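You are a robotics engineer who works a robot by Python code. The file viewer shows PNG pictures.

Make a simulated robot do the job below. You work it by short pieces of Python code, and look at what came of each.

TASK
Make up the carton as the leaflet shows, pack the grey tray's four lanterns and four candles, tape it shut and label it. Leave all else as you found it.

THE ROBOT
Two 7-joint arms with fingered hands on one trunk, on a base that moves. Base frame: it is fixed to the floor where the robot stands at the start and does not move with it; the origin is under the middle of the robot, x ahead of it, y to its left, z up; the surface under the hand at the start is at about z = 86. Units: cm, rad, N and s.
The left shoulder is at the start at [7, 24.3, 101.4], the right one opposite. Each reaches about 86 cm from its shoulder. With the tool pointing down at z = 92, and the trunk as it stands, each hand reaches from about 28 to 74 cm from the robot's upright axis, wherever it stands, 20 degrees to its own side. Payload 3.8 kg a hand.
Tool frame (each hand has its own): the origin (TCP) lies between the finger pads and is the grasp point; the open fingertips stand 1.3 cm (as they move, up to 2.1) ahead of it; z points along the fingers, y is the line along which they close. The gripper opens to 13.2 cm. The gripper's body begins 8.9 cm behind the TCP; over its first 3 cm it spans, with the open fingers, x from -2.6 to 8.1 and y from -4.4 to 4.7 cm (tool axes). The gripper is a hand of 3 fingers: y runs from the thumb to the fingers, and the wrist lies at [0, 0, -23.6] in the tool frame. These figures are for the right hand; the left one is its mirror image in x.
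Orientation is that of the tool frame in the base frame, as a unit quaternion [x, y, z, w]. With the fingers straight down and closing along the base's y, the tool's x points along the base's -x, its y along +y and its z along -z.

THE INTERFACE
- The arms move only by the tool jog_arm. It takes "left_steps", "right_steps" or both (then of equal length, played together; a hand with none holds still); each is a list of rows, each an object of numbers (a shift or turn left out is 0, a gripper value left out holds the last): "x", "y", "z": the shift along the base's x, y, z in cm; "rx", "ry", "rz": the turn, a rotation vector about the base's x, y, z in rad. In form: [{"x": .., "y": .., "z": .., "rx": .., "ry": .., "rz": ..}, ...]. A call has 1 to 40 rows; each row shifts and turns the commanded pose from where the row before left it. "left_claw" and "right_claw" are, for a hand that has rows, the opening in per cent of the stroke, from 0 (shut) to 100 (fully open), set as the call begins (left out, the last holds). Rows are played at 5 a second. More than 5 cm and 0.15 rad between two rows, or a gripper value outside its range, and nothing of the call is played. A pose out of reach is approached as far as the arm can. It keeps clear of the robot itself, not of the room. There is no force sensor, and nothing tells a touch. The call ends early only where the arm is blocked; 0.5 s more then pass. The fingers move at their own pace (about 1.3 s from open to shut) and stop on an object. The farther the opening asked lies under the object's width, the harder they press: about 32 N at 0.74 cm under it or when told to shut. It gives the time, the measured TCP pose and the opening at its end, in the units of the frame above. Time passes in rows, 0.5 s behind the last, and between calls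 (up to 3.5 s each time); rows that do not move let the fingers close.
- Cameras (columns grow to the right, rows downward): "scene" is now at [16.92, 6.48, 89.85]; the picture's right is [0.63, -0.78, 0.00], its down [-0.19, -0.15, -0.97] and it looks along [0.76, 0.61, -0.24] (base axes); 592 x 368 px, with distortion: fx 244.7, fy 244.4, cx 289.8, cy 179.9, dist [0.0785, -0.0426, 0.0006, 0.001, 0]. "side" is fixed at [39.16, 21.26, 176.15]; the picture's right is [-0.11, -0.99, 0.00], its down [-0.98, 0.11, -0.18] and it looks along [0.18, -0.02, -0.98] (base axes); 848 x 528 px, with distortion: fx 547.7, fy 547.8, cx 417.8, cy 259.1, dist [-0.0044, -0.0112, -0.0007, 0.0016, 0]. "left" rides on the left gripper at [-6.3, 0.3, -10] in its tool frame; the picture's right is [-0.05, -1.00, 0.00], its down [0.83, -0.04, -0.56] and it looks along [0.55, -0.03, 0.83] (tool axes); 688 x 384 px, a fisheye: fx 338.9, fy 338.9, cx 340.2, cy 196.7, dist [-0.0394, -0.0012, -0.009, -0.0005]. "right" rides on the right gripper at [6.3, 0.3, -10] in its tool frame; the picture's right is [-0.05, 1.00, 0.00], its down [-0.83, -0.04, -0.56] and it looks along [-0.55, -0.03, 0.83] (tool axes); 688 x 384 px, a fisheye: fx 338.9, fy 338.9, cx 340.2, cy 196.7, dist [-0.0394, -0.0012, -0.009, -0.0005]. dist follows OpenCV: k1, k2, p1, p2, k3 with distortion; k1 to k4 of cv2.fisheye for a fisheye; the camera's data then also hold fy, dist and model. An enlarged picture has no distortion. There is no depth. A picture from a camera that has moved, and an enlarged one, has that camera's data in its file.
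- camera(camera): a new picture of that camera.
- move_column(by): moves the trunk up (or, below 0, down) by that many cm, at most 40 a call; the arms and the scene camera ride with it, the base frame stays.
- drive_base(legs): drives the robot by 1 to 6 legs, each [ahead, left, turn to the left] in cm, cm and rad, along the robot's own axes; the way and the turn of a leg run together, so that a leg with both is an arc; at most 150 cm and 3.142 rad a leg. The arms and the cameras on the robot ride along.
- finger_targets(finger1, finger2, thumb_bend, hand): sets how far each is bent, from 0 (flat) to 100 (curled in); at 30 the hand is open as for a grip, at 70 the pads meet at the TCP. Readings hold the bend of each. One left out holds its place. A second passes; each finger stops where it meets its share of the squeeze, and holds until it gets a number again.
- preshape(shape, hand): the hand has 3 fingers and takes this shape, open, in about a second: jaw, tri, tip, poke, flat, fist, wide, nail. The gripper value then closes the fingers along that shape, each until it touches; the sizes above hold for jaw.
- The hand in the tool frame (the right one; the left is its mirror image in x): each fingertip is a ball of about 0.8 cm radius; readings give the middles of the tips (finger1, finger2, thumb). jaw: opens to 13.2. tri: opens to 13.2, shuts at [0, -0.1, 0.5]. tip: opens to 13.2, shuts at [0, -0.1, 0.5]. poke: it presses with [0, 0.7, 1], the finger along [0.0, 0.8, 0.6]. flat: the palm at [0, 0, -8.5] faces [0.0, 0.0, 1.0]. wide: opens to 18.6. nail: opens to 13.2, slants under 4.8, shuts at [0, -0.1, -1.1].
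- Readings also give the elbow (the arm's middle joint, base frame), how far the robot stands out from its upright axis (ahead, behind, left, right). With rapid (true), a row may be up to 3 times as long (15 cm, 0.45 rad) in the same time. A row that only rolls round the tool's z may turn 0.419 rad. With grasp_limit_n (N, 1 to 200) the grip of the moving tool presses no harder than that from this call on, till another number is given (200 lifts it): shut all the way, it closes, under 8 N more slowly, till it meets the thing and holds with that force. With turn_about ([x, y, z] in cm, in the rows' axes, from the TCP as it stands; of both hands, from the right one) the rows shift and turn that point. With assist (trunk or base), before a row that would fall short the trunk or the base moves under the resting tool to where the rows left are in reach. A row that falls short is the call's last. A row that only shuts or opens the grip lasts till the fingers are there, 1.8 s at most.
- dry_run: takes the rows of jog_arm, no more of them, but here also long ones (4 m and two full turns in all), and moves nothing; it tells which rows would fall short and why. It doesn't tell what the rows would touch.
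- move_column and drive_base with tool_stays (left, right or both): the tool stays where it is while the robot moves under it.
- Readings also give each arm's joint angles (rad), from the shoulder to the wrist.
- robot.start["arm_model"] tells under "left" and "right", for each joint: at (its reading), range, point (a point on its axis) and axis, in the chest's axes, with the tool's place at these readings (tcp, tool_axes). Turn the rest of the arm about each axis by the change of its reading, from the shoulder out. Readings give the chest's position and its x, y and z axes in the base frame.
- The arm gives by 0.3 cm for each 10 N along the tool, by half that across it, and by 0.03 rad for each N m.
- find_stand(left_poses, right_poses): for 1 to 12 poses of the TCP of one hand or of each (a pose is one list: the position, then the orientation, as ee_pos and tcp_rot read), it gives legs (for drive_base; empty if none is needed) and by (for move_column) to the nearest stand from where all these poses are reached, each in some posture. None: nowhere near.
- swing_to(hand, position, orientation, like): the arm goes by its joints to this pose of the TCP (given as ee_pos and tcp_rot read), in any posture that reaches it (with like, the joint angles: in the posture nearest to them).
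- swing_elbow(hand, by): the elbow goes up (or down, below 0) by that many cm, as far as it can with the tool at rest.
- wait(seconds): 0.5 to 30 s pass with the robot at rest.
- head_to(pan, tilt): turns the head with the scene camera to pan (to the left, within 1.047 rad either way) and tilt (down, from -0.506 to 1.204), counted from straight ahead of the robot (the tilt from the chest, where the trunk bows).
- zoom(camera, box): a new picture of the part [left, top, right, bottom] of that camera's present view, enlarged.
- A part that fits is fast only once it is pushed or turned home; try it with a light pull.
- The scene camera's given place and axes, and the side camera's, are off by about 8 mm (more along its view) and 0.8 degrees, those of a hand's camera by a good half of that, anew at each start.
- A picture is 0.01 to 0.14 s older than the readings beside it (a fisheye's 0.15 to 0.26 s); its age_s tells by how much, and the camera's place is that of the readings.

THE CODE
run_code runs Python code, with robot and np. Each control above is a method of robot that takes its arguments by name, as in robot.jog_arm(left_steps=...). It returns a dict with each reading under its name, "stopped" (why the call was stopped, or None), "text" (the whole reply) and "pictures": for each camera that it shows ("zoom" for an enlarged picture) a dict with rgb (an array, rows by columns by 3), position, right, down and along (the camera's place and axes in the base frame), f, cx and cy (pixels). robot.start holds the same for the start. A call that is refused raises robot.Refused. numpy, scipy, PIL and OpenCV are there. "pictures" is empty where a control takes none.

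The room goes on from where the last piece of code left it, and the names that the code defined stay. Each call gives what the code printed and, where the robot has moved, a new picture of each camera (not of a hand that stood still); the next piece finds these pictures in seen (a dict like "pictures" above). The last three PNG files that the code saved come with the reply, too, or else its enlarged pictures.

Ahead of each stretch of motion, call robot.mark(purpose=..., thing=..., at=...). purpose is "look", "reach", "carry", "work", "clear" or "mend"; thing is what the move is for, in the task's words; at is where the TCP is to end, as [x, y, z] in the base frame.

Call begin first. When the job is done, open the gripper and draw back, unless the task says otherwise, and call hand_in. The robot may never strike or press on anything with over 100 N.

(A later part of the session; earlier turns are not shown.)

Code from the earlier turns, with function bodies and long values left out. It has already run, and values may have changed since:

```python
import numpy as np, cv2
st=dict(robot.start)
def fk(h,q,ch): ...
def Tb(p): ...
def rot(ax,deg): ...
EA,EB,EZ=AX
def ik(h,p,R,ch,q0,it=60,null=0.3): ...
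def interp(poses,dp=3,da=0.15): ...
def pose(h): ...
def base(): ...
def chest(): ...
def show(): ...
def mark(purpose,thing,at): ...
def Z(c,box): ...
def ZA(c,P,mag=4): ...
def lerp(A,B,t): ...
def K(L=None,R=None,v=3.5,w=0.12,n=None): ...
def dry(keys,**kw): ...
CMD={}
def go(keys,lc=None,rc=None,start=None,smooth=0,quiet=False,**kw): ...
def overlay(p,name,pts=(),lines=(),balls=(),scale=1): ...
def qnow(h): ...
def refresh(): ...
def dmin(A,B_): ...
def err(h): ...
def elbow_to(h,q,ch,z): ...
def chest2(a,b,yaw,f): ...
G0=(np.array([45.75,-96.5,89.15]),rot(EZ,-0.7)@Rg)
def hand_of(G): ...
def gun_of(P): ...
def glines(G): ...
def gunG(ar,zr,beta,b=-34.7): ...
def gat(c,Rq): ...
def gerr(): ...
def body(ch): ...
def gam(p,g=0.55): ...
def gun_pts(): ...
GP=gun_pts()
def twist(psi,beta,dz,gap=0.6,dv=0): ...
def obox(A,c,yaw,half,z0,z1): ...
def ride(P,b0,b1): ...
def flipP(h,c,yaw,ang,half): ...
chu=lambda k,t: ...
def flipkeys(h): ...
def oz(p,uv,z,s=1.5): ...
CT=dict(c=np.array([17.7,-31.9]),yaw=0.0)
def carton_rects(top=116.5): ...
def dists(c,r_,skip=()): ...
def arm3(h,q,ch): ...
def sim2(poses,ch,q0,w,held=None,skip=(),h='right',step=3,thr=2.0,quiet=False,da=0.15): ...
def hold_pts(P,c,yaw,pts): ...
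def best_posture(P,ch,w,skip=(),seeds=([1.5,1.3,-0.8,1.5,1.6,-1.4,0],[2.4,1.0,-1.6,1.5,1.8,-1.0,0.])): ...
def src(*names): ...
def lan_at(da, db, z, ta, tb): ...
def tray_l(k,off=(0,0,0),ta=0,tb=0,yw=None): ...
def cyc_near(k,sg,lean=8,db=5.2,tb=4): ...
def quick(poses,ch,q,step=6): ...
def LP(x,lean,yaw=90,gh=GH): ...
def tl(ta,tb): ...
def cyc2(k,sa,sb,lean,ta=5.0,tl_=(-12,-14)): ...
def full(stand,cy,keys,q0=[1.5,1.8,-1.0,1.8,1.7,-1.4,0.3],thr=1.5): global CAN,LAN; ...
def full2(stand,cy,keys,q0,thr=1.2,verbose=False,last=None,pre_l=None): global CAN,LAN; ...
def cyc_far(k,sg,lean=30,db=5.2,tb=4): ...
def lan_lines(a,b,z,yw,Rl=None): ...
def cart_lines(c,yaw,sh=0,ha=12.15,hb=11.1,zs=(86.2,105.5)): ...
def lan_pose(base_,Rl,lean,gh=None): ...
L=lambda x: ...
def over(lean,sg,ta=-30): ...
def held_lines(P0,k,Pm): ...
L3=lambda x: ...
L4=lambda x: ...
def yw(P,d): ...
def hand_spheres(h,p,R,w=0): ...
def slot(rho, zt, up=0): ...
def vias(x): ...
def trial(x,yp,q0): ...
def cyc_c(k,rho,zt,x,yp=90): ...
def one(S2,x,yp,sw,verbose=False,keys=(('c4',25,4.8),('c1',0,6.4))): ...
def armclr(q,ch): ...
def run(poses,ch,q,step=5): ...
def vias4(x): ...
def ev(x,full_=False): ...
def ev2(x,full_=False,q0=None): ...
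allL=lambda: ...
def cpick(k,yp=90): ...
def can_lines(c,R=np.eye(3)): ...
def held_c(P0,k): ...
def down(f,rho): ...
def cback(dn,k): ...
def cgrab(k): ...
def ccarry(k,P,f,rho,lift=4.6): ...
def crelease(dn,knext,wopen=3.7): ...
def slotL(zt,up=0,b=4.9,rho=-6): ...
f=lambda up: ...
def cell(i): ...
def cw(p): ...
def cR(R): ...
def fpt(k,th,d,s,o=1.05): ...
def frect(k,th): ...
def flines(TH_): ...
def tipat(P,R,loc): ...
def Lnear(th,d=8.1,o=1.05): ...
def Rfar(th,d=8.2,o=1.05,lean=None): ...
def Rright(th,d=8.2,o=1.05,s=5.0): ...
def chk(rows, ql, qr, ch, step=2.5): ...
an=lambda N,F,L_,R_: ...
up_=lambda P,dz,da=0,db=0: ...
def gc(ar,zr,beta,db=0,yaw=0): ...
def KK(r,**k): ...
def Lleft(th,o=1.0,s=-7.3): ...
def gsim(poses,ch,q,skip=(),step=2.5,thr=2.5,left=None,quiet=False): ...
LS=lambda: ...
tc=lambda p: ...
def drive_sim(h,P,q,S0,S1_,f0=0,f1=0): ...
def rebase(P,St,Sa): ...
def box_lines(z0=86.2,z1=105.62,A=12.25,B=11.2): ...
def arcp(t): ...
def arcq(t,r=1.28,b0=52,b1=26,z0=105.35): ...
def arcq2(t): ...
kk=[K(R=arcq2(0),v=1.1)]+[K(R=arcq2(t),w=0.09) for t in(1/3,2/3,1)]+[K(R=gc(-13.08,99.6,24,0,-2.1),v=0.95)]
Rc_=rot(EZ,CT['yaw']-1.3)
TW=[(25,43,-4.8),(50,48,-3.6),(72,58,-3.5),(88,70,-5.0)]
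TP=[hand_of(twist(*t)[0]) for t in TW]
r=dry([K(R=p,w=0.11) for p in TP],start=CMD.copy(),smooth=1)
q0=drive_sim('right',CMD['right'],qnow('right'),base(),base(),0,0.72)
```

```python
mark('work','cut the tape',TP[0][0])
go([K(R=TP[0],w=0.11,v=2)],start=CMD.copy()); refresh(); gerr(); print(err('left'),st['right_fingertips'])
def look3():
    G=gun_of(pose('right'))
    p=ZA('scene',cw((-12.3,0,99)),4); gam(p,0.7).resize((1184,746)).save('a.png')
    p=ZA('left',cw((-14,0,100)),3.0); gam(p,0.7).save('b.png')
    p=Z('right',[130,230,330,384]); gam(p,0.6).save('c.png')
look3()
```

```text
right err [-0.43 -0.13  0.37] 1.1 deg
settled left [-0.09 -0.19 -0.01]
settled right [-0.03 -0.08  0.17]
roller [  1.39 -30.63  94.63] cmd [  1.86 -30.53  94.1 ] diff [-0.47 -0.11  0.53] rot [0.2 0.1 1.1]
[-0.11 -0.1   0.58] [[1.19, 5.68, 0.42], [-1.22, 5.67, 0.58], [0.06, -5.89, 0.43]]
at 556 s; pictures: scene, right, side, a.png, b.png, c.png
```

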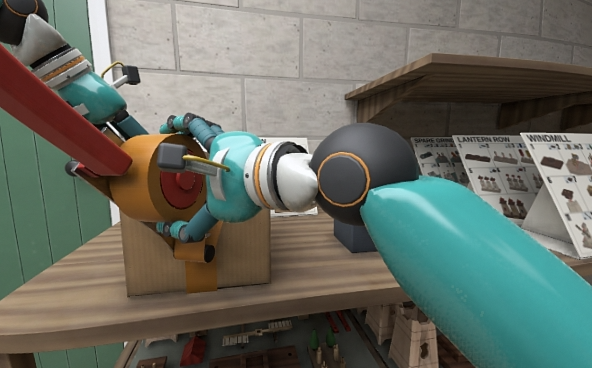

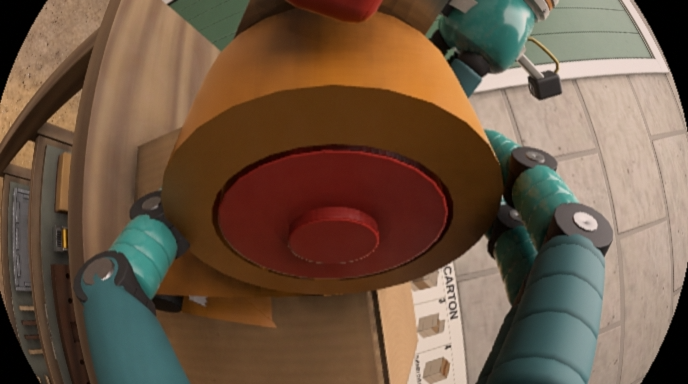

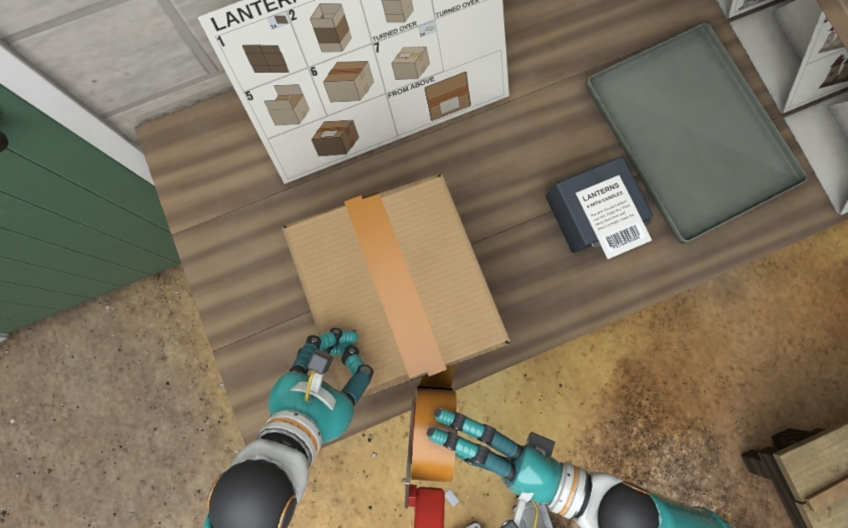

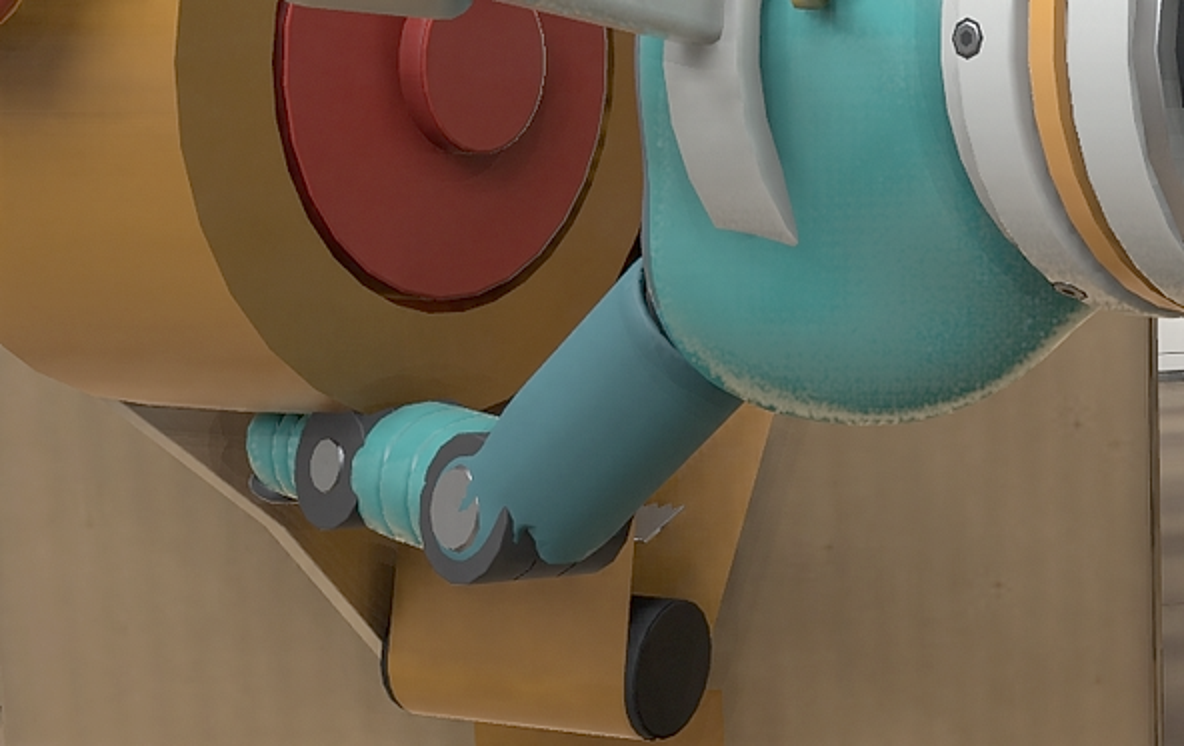

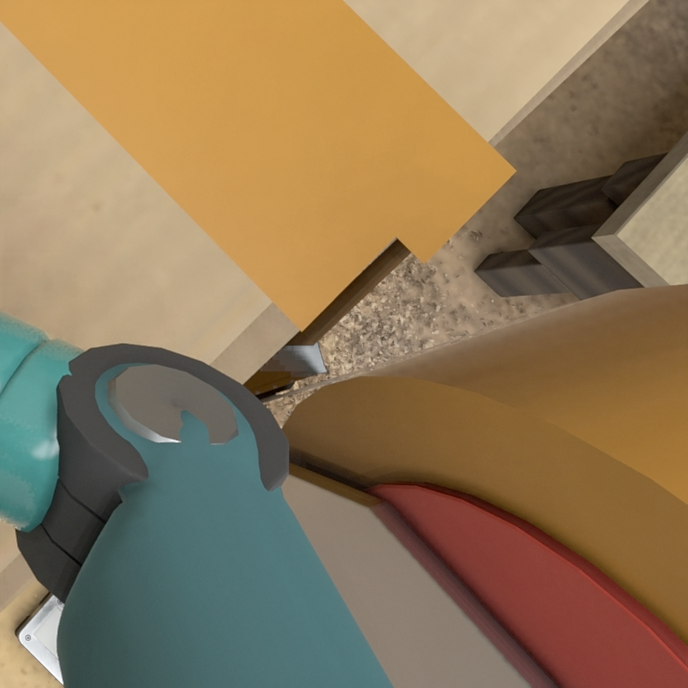

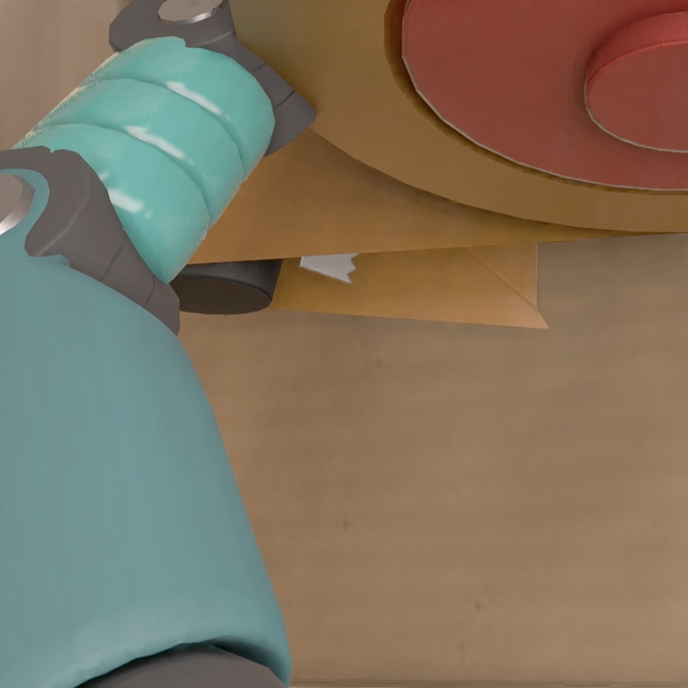

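```python
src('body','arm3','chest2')
for f in (0,0.3,0.5,0.72,1.0,1.3):
    ch=chest2(*base(),f); q0=drive_sim('right',CMD['right'],qnow('right'),base(),base(),0,f); qL=drive_sim('left',CMD['left'],qnow('left'),base(),base(),0,f)
    q=q0[0]; out=[]
    for A,B_ in zip(TP[:-1],TP[1:]):
        mm=9
        for p,R in interp([A,B_],dp=2,da=0.11)[1:]:
            q,e,m=ik('right',p,R,ch,q,it=5,null=0); mm=min(mm,m)
        S=arm3('right',q,ch)+hand_spheres('right',p,R,9.7)
        S=[s for s in S if np.linalg.norm(s[0]-fk('right',q,ch)[2][0])>22]
        out.append((round(mm,2),dmin(S,body(ch))))
    print(f,'L',qL[1:],out)
```

```text
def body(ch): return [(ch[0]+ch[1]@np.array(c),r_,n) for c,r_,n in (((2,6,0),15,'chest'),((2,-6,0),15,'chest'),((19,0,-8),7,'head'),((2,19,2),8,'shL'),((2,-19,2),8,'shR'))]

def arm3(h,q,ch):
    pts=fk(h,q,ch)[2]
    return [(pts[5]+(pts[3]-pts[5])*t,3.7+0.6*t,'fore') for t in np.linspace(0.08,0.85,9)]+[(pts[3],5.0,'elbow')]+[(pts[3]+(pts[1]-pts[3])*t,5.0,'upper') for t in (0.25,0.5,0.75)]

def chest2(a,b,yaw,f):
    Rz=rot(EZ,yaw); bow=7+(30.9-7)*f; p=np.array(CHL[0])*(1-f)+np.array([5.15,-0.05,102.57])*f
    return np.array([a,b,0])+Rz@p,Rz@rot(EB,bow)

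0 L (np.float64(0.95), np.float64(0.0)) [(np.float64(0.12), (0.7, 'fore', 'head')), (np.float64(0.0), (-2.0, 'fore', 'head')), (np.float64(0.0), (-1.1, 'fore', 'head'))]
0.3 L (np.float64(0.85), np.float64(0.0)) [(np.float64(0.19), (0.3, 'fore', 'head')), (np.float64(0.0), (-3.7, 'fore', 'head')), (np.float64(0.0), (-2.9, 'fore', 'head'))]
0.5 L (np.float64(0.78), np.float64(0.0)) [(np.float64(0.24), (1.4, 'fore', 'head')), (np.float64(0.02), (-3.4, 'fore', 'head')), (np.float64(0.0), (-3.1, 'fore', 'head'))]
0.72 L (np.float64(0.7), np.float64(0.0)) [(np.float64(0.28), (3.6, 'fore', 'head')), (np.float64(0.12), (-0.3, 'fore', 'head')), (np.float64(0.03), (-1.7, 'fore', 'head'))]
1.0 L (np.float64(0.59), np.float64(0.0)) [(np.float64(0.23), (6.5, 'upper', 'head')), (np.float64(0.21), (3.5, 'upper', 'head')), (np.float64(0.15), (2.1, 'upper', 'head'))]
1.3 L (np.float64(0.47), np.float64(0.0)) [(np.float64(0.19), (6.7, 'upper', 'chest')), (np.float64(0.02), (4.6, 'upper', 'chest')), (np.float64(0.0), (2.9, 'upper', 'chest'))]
at 556 s; pictures: none, as the robot has not moved
```

```python
def twist2(psi,beta,dz,dv,gap=0.6,za=99.6):
    Rq=rot(EZ,-psi)@gunG(0,0,beta)[1]; Q=GP@Rq.T+[0,0,dz]
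    u=-gap-Q[Q[:,2]<105.62+0.7-za][:,0].max(); o=np.array([u,dv,dz])
    d=Rq.T@(-o); L=np.hypot(d[0],d[1]); phi=np.degrees(np.arctan2(d[1],d[0])-np.arcsin(1.25/L))
    return (cw((-12.4,0,za))+Rc_@o,Rc_@Rq),phi,np.linalg.norm(d),d[2],d[2]*2.5/np.sqrt(L*L-1.56)
for psi in (0,15,30,45,55,65,75,88):
    best=[]
    for beta in range(40,100,5):
        for dz in np.arange(-8,-1.9,0.5):
            for dv in np.arange(-6,2.1,0.5):
                G,phi,L,lat,lb=twist2(psi,beta,dz,dv)
                if abs(lb)<1.9 and L>4 and L<8: best.append((round(phi),beta,dz,dv,round(L,1),round(lb,1)))
    best.sort(); print(psi,best[:3])
```

```text
0 [(54, 40, np.float64(-7.5), np.float64(-2.0), np.float64(8.0), np.float64(0.7)), (54, 40, np.float64(-7.5), np.float64(-1.5), np.float64(7.9), np.float64(0.5)), (54, 40, np.float64(-7.5), np.float64(-1.0), np.float64(7.8), np.float64(0.3))]
15 [(51, 40, np.float64(-6.0), np.float64(-4.0), np.float64(7.6), np.float64(1.9)), (52, 40, np.float64(-6.5), np.float64(-3.5), np.float64(7.8), np.float64(1.5)), (52, 40, np.float64(-6.0), np.float64(-3.5), np.float64(7.4), np.float64(1.7))]
30 [(47, 40, np.float64(-6.5), np.float64(-3.5), np.float64(8.0), np.float64(1.8)), (49, 40, np.float64(-6.5), np.float64(-3.0), np.float64(7.8), np.float64(1.6)), (49, 40, np.float64(-6.0), np.float64(-3.0), np.float64(7.4), np.float64(1.7))]
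45 [(42, 40, np.float64(-6.5), np.float64(-3.0), np.float64(8.0), np.float64(1.8)), (43, 45, np.float64(-6.5), np.float64(-2.5), np.float64(8.0), np.float64(1.8)), (45, 40, np.float64(-6.5), np.float64(-2.5), np.float64(7.8), np.float64(1.7))]
55 [(39, 45, np.float64(-6.5), np.float64(-2.0), np.float64(7.9), np.float64(1.7)), (39, 45, np.float64(-6.0), np.float64(-2.0), np.float64(7.5), np.float64(1.9)), (40, 40, np.float64(-6.5), np.float64(-2.5), np.float64(7.9), np.float64(1.8))]
65 [(28, 45, np.float64(-6.5), np.float64(-2.5), np.float64(8.0), np.float64(1.8)), (31, 45, np.float64(-6.0), np.float64(-2.0), np.float64(7.4), np.float64(1.8)), (32, 45, np.float64(-6.5), np.float64(-2.0), np.float64(7.8), np.float64(1.7))]
75 [(7, 50, np.float64(-6.0), np.float64(-3.5), np.float64(8.0), np.float64(1.9)), (11, 50, np.float64(-6.0), np.float64(-3.0), np.float64(7.8), np.float64(1.9)), (12, 45, np.float64(-6.0), np.float64(-3.5), np.float64(7.9), np.float64(1.8))]
88 [(-88, 95, np.float64(-2.0), np.float64(-6.0), np.float64(7.4), np.float64(1.7)), (-87, 95, np.float64(-2.0), np.float64(-5.5), np.float64(7.0), np.float64(1.8)), (-83, 90, np.float64(-2.0), np.float64(-6.0), np.float64(7.4), np.float64(1.7))]
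at 556 s; pictures: none, as the robot has not moved
```

```python
TW2=[(45,43,-6.0,-1.2),(62,46,-6.2,-2.4),(77,53,-5.8,-3.5)]
TP2=[hand_of(twist2(*t)[0]) for t in TW2]
for t in TW2: print(twist2(*t)[0][0].round(1),np.round(twist2(*t)[1:],1))
for f in (0,0.72):
    ch=chest2(*base(),f); q0=drive_sim('right',CMD['right'],qnow('right'),base(),base(),0,f); qL=drive_sim('left',CMD['left'],qnow('left'),base(),base(),0,f)
    LSx=hand_spheres('left',*pose('left'),4)+arm3('left',qL[0],ch)
    print('f',f); gsim([CMD['right']]+TP2,ch,q0[0],skip=('carton',),left=LSx)
    q=q0[0]; out=[]; PP=[CMD['right']]+TP2
    for A,B_ in zip(PP[:-1],PP[1:]):
        for p,R in interp([A,B_],dp=2,da=0.11)[1:]: q,e,m=ik('right',p,R,ch,q,it=5,null=0)
        S=arm3('right',q,ch)+hand_spheres('right',p,R,9.7); S=[s for s in S if np.linalg.norm(s[0]-fk('right',q,ch)[2][0])>22]
        out.append(dmin(S,body(ch)))
    print(out)
r=dry([K(R=p,w=0.11) for p in TP2],start=CMD.copy(),smooth=1)
```

```text
[  1.4 -32.2  93.6] [51.5  7.1  3.4  1.4]
[  1.  -33.4  93.4] [30.1  7.8  4.6  1.9]
[  1.  -34.5  93.8] [2.1 7.9 4.7 1.9]
f 0
[ -1.5 -30.1 105. ] [ 0.45 -0.14 -0.41  2.   -0.15 -0.85  0.37] m 0.26 e 0.0 [-43. -52.  89.] {}
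[ -0.9 -31.  105. ] [ 0.38 -0.4  -0.43  1.91 -0.67 -0.84  0.56] m 0.00 e 0.0 [-46. -44.  90.] {}
[  0.  -33.1 105.6] [ 0.51 -0.4  -0.46  1.8  -1.   -1.05  0.99] m 0.00 e 0.0 [-44. -44.  92.] {}
[(3.8, 'fore', 'head'), (-0.8, 'fore', 'head'), (-1.2, 'fore', 'head')]
f 0.72
[ -1.5 -30.1 105. ] [ 1.05 -0.01 -0.42  2.24 -0.18 -1.35  0.55] m 0.26 e 0.0 [-30. -53.  81.] {}
[ -0.9 -31.  105. ] [ 1.08 -0.15 -0.51  2.14 -0.61 -1.45  0.69] m 0.25 e 0.0 [-31. -48.  82.] {}
[  0.  -33.1 105.6] [ 1.14 -0.26 -0.48  2.01 -0.88 -1.54  0.86] m 0.14 e 0.0 [-31. -44.  84.] {}
[(5.2, 'fore', 'head'), (1.1, 'fore', 'head'), (-0.4, 'fore', 'head')]
10 rows: every row is in reach
right fingertips at the last pose, as now bent (base frame): [[34.0, 15.3, 111.8], [34.3, 13.1, 110.8], [31.7, 18.5, 100.8]]
at 556 s; pictures: scene, side
```

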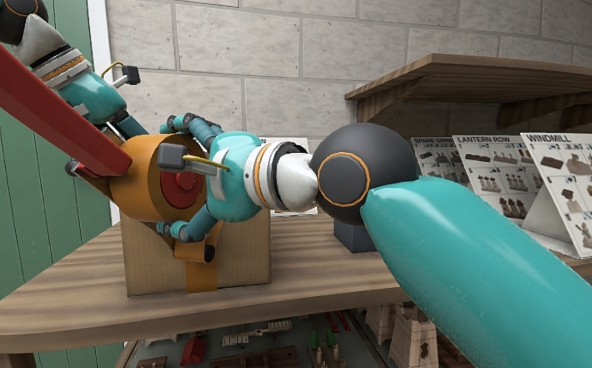

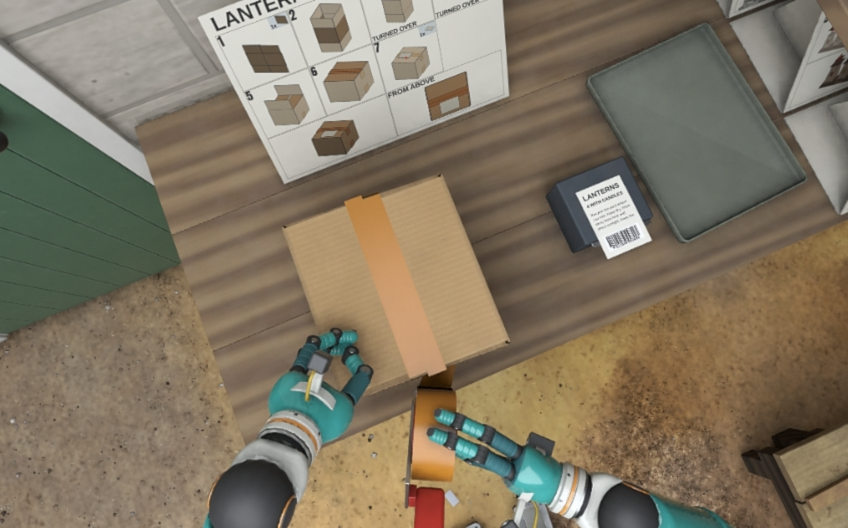

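```python
mark('work','cut the tape',TP2[1][0])
go([K(R=p,w=0.11) for p in TP2[:2]],start=CMD.copy(),smooth=1); refresh(); gerr(); print(err('left'),st['right_fingertips']); show()
look3()
```

```text
right err [-0.49 -0.24  0.61] 1.0 deg
settled left [-0.08 -0.2   0.  ]
settled right [0.13 0.12 0.2 ]
roller [  0.68 -33.52  94.21] cmd [  1.   -33.42  93.4 ] diff [-0.32 -0.1   0.81] rot [-0.1  0.   1. ]
[-0.09 -0.11  0.58] [[1.19, 5.68, 0.42], [-1.17, 5.57, 0.48], [0.06, -5.89, 0.43]]
left [ 12.14 -23.43 107.23] z [ 0.45 -0.46 -0.76] y [0.72 0.7  0.01] w 0.01 q [ 1.48  0.88 -1.    1.22  1.59 -1.06  1.41] elb [-23.63   2.81 120.11]
right [ -1.23 -31.15 105.78] z [ 0.98  0.15 -0.1 ] y [ 0.14 -0.28  0.95] w 9.54 q [ 0.54 -0.15 -0.56  1.92 -0.64 -1.04  0.84] elb [-41.26 -51.54  90.06]
base [-55.41 -34.63  -1.83] trunk [-48.2, 0.0] t 558.3
at 558 s; pictures: scene, right, side, a.png, b.png, c.png
```

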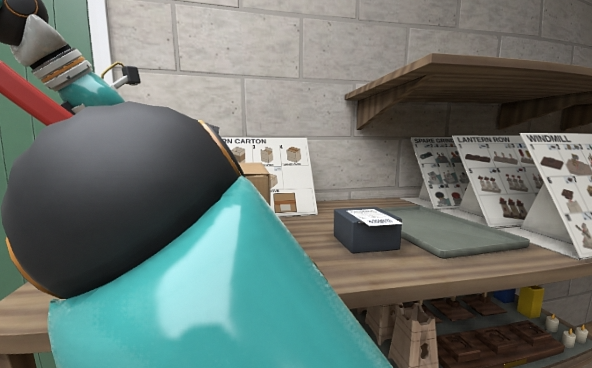

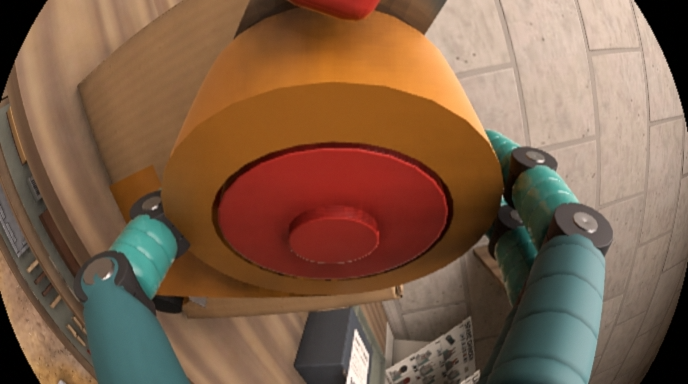

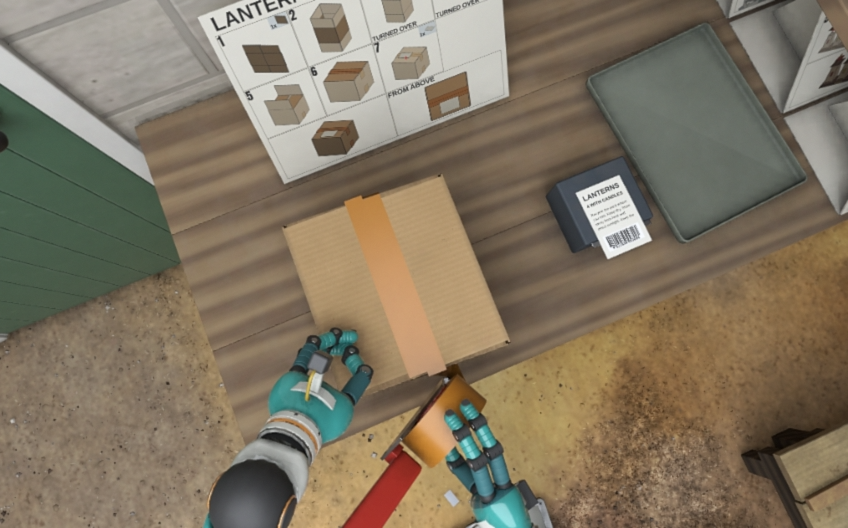

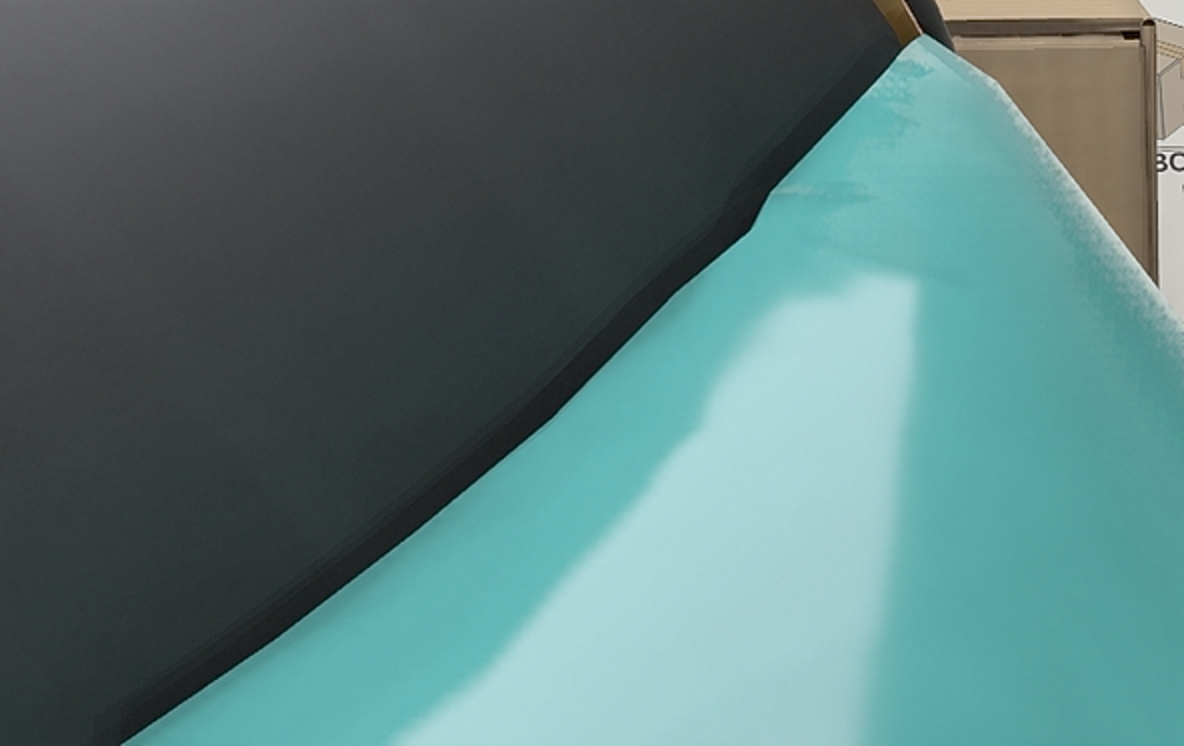

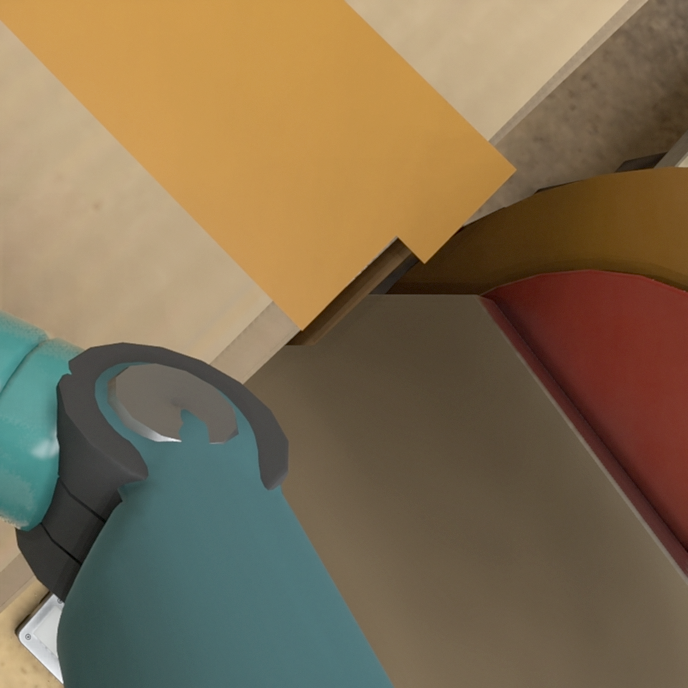

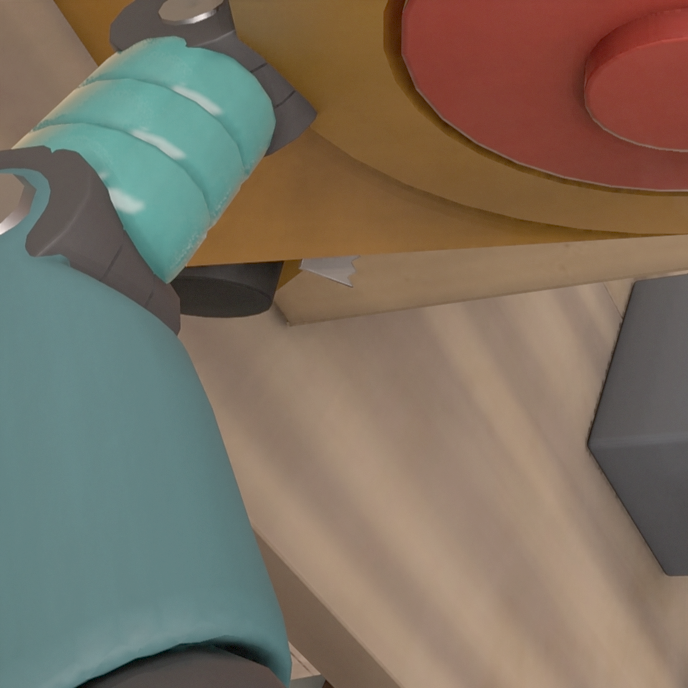

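```python
mark('work','cut the tape',TP2[2][0])
kk=[K(R=(TP2[2][0]+[0,0,-0.2],TP2[2][1]),w=0.1)]
r=dry(kk,start=CMD.copy())
if 'every row is in reach' in r['text']:
    go(kk,start=CMD.copy()); refresh(); gerr(); print(err('left'),st['right_fingertips']); show()
    p=Z('side',[380,330,520,450]); gam(p,0.7).save('a.png')
    p=ZA('left',cw((-14,0,100)),3.0); gam(p,0.7).save('b.png')
    p=Z('right',[130,230,330,384]); gam(p,0.6).save('c.png')
```

```text
3 rows: every row is in reach
right fingertips at the last pose, as now bent (base frame): [[34.0, 15.3, 111.6], [34.2, 13.1, 110.5], [31.7, 18.5, 100.6]]
right err [-0.4  -0.12  0.55] 1.1 deg
settled left [-0.08 -0.19 -0.01]
roller [  0.71 -34.61  94.28] cmd [  0.96 -34.52  93.6 ] diff [-0.24 -0.09  0.68] rot [-0.1 -0.3  1. ]
[-0.09 -0.11  0.57] [[1.19, 5.68, 0.42], [-1.17, 5.57, 0.48], [0.06, -5.89, 0.43]]
left [ 12.14 -23.43 107.22] z [ 0.45 -0.46 -0.76] y [0.72 0.7  0.01] w 0.01 q [ 1.48  0.88 -1.    1.22  1.59 -1.06  1.41] elb [-23.5    3.28 119.66]
right [ -0.3  -33.23 106.12] z [ 0.99 -0.1  -0.13] y [ 0.08 -0.41  0.91] w 9.54 q [ 0.64 -0.18 -0.61  1.81 -0.87 -1.26  1.16] elb [-38.98 -49.93  91.75]
base [-55.41 -34.63  -1.83] trunk [-48.2, 0.0] t 559.3
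at 559 s; pictures: scene, right, side, a.png, b.png, c.png
```

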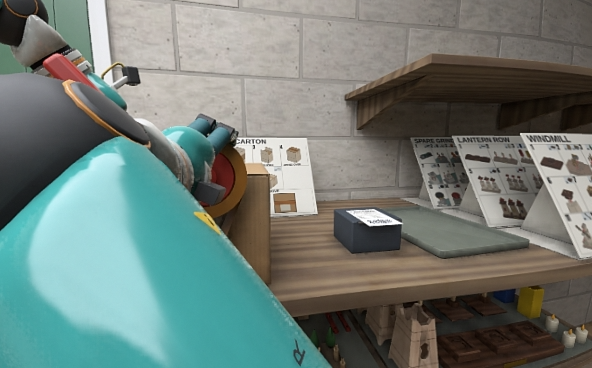

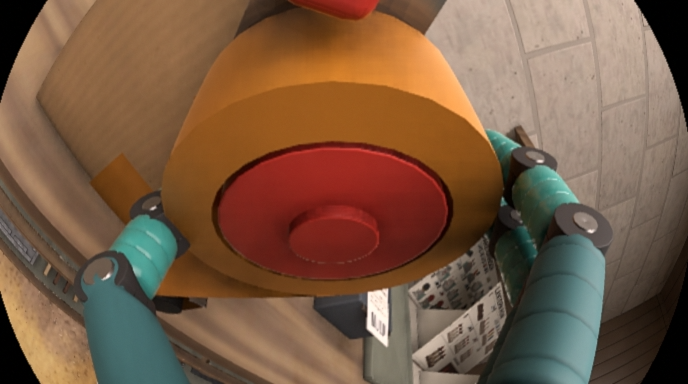

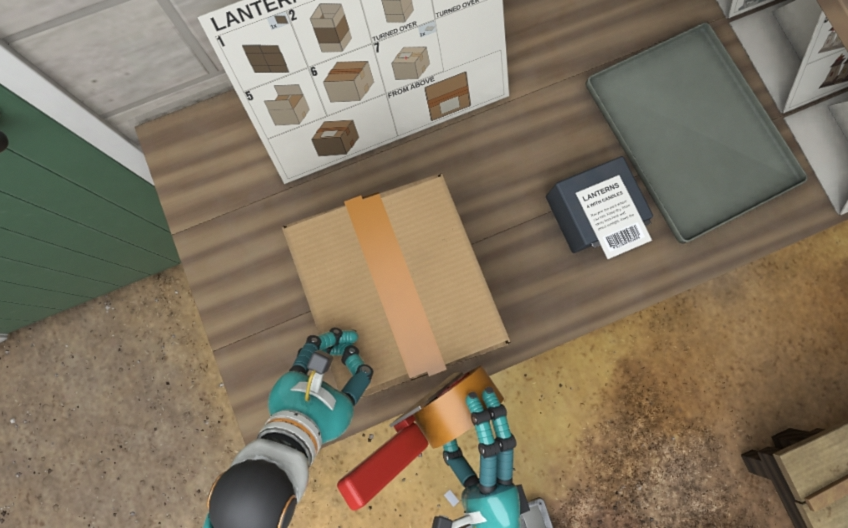

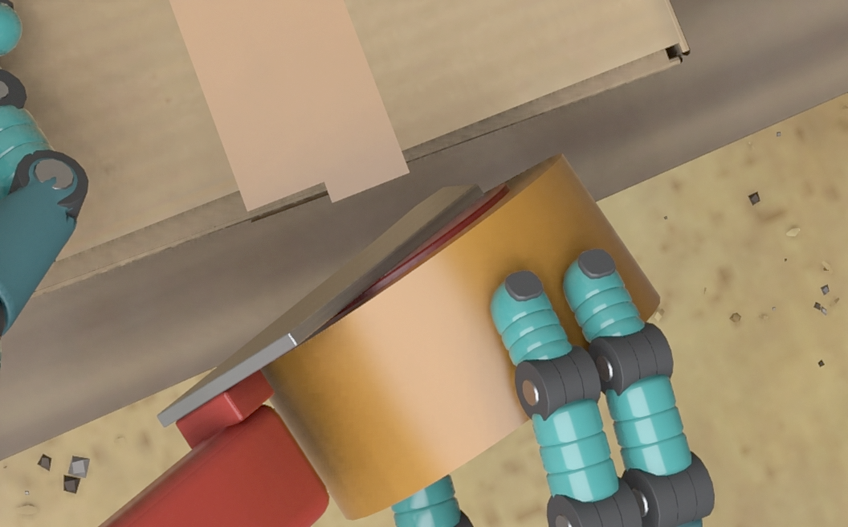

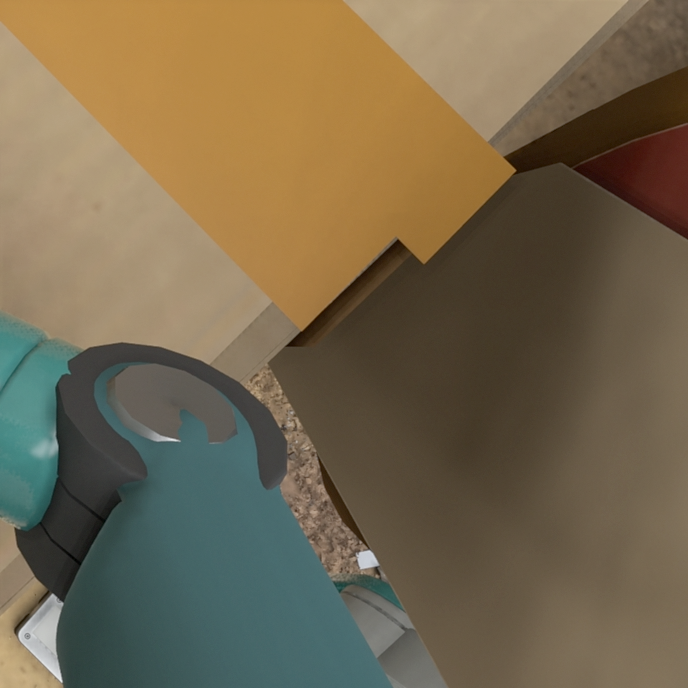

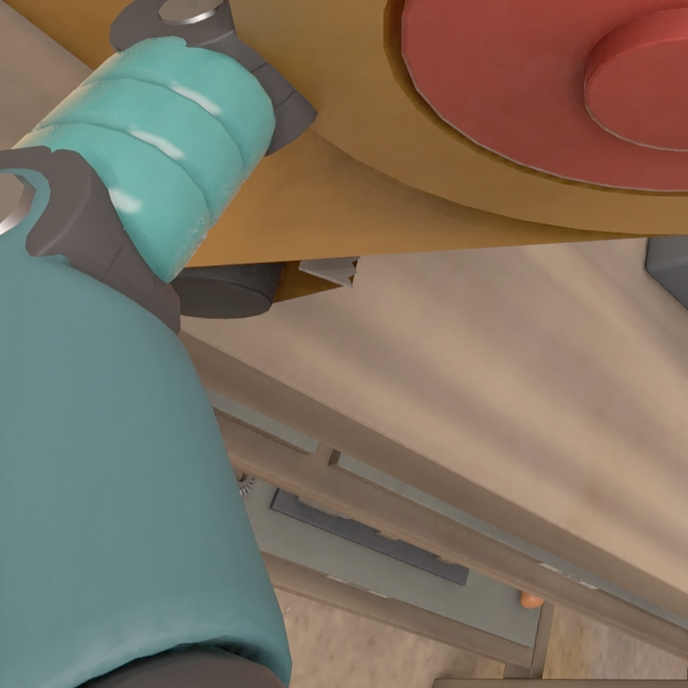

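```python
import re,io,contextlib
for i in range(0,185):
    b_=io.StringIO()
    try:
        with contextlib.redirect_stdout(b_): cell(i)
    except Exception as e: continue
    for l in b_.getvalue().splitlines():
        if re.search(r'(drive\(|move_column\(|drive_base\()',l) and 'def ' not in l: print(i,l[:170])
print({k:v for k,v in st.items() if 'stand' in k or 'out' in k})
p=ZA('side',np.array([17,-67,93.8]),6); gam(p,0.9).save('a.png')
p=ZA('scene',np.array([15,-67,92]),6); gam(p,0.8).resize((1184,746)).save('b.png')
p=Z('side',[375,15,520,135]); gam(p,0.9).save('c.png')
```

```text
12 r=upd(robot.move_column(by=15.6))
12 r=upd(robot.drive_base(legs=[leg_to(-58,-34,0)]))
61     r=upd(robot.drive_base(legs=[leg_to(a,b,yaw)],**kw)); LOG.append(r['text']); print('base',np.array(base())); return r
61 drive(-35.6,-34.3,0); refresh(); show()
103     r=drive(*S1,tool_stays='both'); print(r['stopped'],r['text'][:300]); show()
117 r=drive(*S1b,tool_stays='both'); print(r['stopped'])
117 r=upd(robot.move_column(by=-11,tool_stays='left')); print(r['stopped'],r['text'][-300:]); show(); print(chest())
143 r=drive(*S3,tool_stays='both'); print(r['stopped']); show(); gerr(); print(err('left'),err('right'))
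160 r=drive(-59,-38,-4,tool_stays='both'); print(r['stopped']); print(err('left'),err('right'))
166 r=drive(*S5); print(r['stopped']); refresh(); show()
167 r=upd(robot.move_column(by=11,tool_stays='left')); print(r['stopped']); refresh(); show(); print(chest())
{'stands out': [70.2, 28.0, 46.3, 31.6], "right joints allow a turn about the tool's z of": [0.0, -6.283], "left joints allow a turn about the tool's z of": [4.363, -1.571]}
at 559 s; pictures: a.png, b.png, c.png
```

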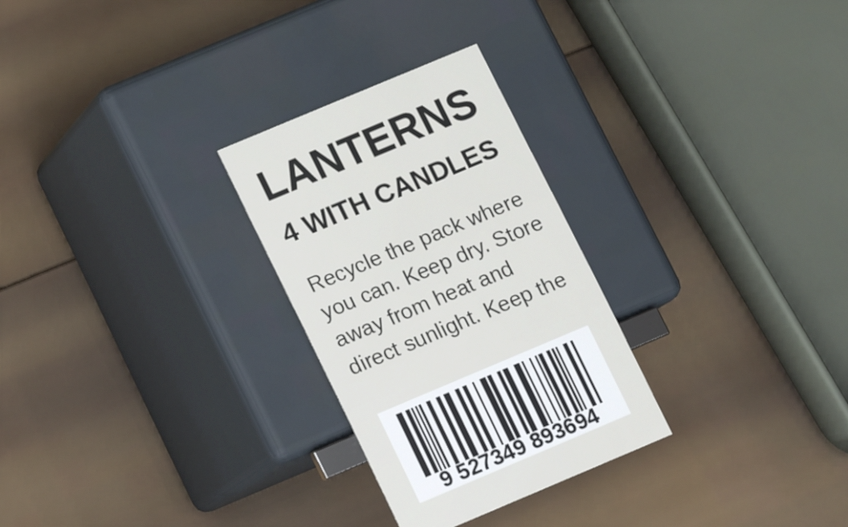

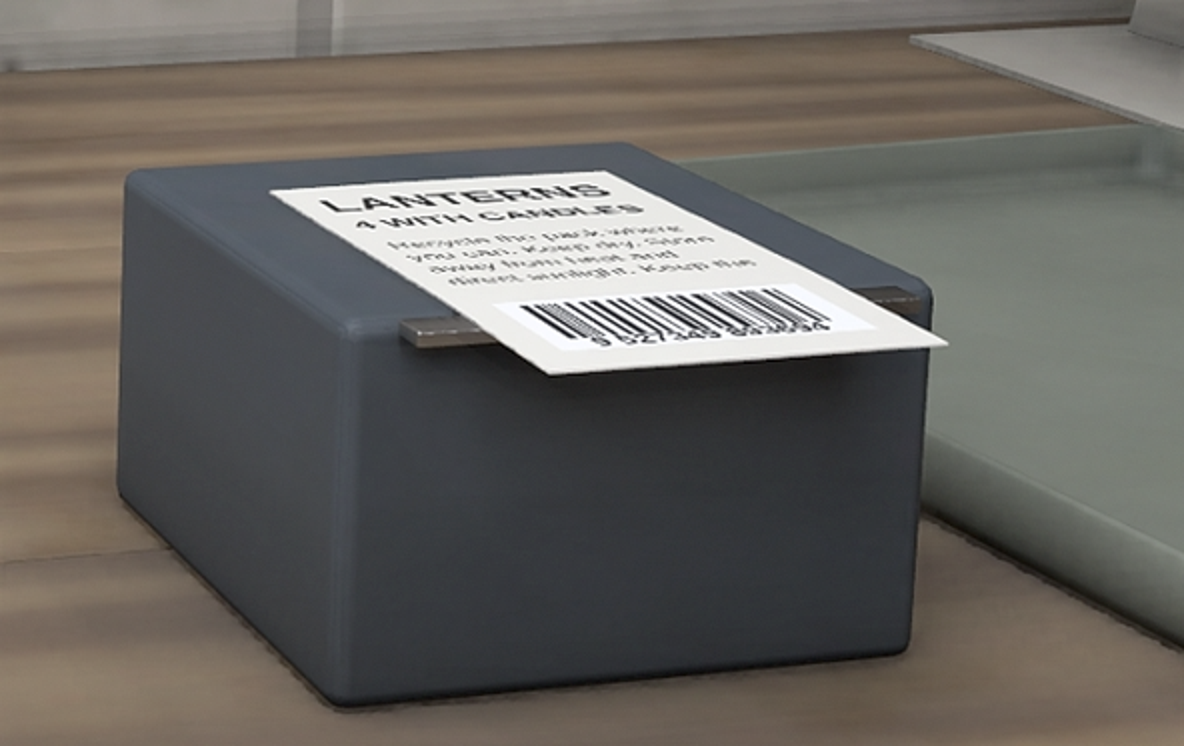

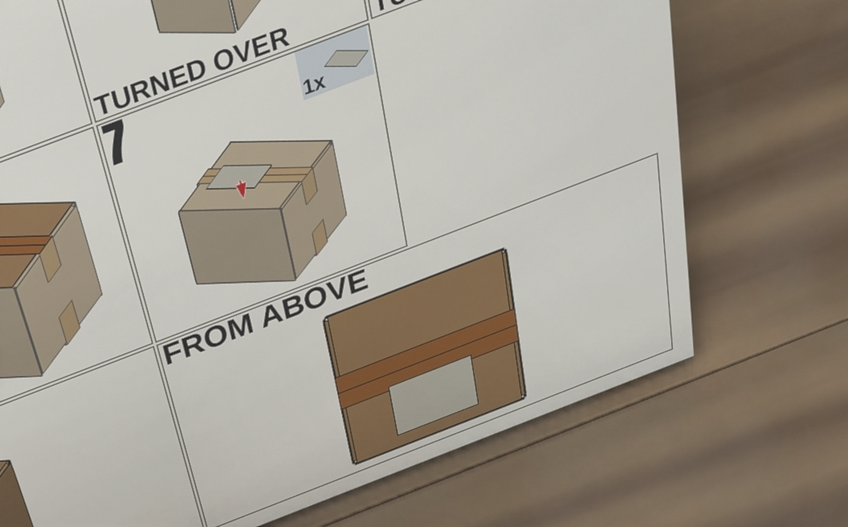

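```python
import inspect
print([k for k in dists(np.array([[50.,-87,120]]),np.array([1.]),()).items()])
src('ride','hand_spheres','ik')
print(Tb([0,0,0]))
PH=hand_of(G0); print(PH[0],PH[1].T)
def allpost(h,P,ch,n=25,seed=0):
    rg=np.random.default_rng(seed); out=[]
    for i in range(n):
        q0=qnow(h)+rg.normal(size=7)*0.8
        q,e,m=ik(h,*P,ch,q0,it=40,null=0)
        if e<0.2: out.append(q)
    return out
for S,f in (((-25.5,-40.6,36),0.72),((-25.5,-40.6,36),0),((-25.5,-46,25),0),((-25.5,-46,25),0.72),((-25.7,-50,15),0.72),((-25.7,-50,15),0)):
    ch=chest2(*S,f); res=[]
    for q in allpost('right',PH,ch):
        _,e,m=ik('right',*PH,ch,q,it=1,null=0)
        Sx=arm3('right',q,ch)+hand_spheres('right',*PH,9.7); c=np.array([x[0] for x in Sx]); r_=np.array([x[1] for x in Sx])
        d=dists(c,r_,('gun','bench')); k=min(d,key=lambda k:d[k].min())
        res.append((round(float(m),2),round(float(d[k].min()),1),k,fk('right',q,ch)[2][3].round().tolist(),q.round(2).tolist()))
    res.sort(key=lambda x:-min(x[0]*10,x[1])); print(S,f,len(res)); [print('   ',x) for x in res[:2]]
```

```text
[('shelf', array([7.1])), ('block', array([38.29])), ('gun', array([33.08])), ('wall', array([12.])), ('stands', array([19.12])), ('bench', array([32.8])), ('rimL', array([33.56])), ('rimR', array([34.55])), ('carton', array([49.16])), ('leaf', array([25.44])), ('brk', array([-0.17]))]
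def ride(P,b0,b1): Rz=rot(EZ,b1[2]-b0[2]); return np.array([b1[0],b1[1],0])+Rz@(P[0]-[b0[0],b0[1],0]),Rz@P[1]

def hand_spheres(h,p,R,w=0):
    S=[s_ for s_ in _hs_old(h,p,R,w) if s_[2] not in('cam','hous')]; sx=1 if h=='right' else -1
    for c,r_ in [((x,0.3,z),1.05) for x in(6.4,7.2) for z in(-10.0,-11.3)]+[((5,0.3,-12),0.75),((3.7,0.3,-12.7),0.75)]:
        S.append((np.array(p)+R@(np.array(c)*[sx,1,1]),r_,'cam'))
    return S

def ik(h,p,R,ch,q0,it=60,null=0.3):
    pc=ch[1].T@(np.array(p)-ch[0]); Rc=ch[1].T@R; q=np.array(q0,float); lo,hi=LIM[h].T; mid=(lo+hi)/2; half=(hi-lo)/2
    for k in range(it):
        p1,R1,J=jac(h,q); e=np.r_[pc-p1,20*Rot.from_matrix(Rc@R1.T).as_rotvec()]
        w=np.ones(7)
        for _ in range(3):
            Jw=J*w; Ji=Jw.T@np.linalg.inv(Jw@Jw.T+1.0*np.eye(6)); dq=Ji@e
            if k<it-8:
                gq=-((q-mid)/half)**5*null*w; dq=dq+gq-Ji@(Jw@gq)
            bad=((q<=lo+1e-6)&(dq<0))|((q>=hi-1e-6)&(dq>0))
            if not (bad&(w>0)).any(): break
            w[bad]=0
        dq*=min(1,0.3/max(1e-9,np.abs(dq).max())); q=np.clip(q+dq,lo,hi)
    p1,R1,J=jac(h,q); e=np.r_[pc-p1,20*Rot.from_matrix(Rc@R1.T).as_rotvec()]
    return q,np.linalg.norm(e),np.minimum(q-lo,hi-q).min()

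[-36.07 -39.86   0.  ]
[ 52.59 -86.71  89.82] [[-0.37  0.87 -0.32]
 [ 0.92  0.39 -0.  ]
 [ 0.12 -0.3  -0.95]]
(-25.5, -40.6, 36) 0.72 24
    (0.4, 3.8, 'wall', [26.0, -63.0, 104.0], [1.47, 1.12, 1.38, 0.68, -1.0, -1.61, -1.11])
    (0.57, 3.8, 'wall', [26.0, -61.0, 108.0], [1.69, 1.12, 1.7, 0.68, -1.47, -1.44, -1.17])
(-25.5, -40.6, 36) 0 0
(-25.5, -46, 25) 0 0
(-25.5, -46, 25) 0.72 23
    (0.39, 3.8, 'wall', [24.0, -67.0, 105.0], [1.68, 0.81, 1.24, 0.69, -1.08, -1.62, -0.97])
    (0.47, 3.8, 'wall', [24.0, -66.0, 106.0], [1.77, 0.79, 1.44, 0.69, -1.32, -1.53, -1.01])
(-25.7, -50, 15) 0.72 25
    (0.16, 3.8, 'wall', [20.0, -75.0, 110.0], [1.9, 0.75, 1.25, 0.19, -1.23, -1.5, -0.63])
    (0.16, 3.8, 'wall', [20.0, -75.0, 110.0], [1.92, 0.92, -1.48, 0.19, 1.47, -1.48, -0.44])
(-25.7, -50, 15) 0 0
at 559 s; pictures: none, as the robot has not moved
```

```python
S0=base(); S1=(-25.5,-41.5,34); RqH=G0[1]; c0=G0[0]+RqH@np.array([10.4,5.9,0])
def gp6(v): return gat(v[:3],rot(EZ,v[5])@rot(EA,v[4])@rot(EB,v[3])@RqH)
Pn=CMD['right']
def plan(x,verbose=False):
    E1=gp6(x[:6]); V1=gp6(x[6:12]); CA=ride(E1,S1,S0)
    B1=(Pn[0]+[-2.5,-2.0,0.3],Pn[1]); Mid=lerp(B1,CA,0.4); Mid=(Mid[0]+x[12:15],Mid[1])
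    out=[Pn,B1,Mid,CA]; inn=[E1,V1,gat(c0+[0,0.3,3],RqH),gat(c0,RqH)]
    return out,inn
x=np.array([31,-69,101,-25,0,0, 47,-83,97,-8,0,0, 0,0,0.])
out,inn=plan(x)
print('CA',out[-1][0],out[-1][1][:,2])
q=gsim(out,chest(),qnow('right'),left=LS(),thr=3)
q,mm,me=drive_sim('right',out[-1],q,S0,S0,0,0.72); print('column',q.round(2),mm,me)
ch1=chest2(*S1,0.72)
q=gsim(inn,ch1,q,thr=4)
```

```text
CA [-25.93 -89.86 101.61] [ 0.24 -0.54 -0.81]
[ -2.5 -35.1 105.7] [ 0.58 -0.16 -0.63  1.91 -0.88 -1.3   1.13] m 0.23 e 0.0 [-40. -51.  91.] {'carton': (2.1, 'roll')}
[-11.9 -57.  104.1] [ 0.51  0.02 -0.24  2.49 -0.5  -1.95  0.41] m 0.03 e 0.0 [-41. -58.  89.] {'body': (1.5, 'wrist', 'head')}
[-25.9 -89.9 101.6] [ 0.89  0.04  1.01  2.36 -0.81 -1.99 -1.2 ] m 0.00 e 1.4 [-31. -60.  96.] {}
column [ 1.69  0.33  1.09  2.39 -1.29 -2.01 -1.76] 0.0 0.0
[ 46.9 -83.   97.7] [ 1.67  0.81  1.35  1.36 -1.16 -1.75 -1.42] m 0.03 e 0.0 [ 26. -55. 104.] {'carton': (-5.0, 'elbow'), 'leaf': (2.3, 'handle')}
[ 52.6 -86.4  92.8] [ 1.64  1.08  1.4   0.67 -1.18 -1.6  -1.11] m 0.29 e 0.0 [ 26. -63. 107.] {'leaf': (2.3, 'handle'), 'bench': (2.9, 'plate'), 'brk': (3.6, 'wrist'), 'wall': (3.8, 'tip')}
[ 52.6 -86.7  89.8] [ 1.58  1.05  1.45  0.7  -1.16 -1.57 -1.12] m 0.42 e 0.0 [ 26. -63. 105.] {'wall': (3.8, 'tip'), 'bench': (-0.2, 'plate')}
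at 559 s; pictures: none, as the robot has not moved
```

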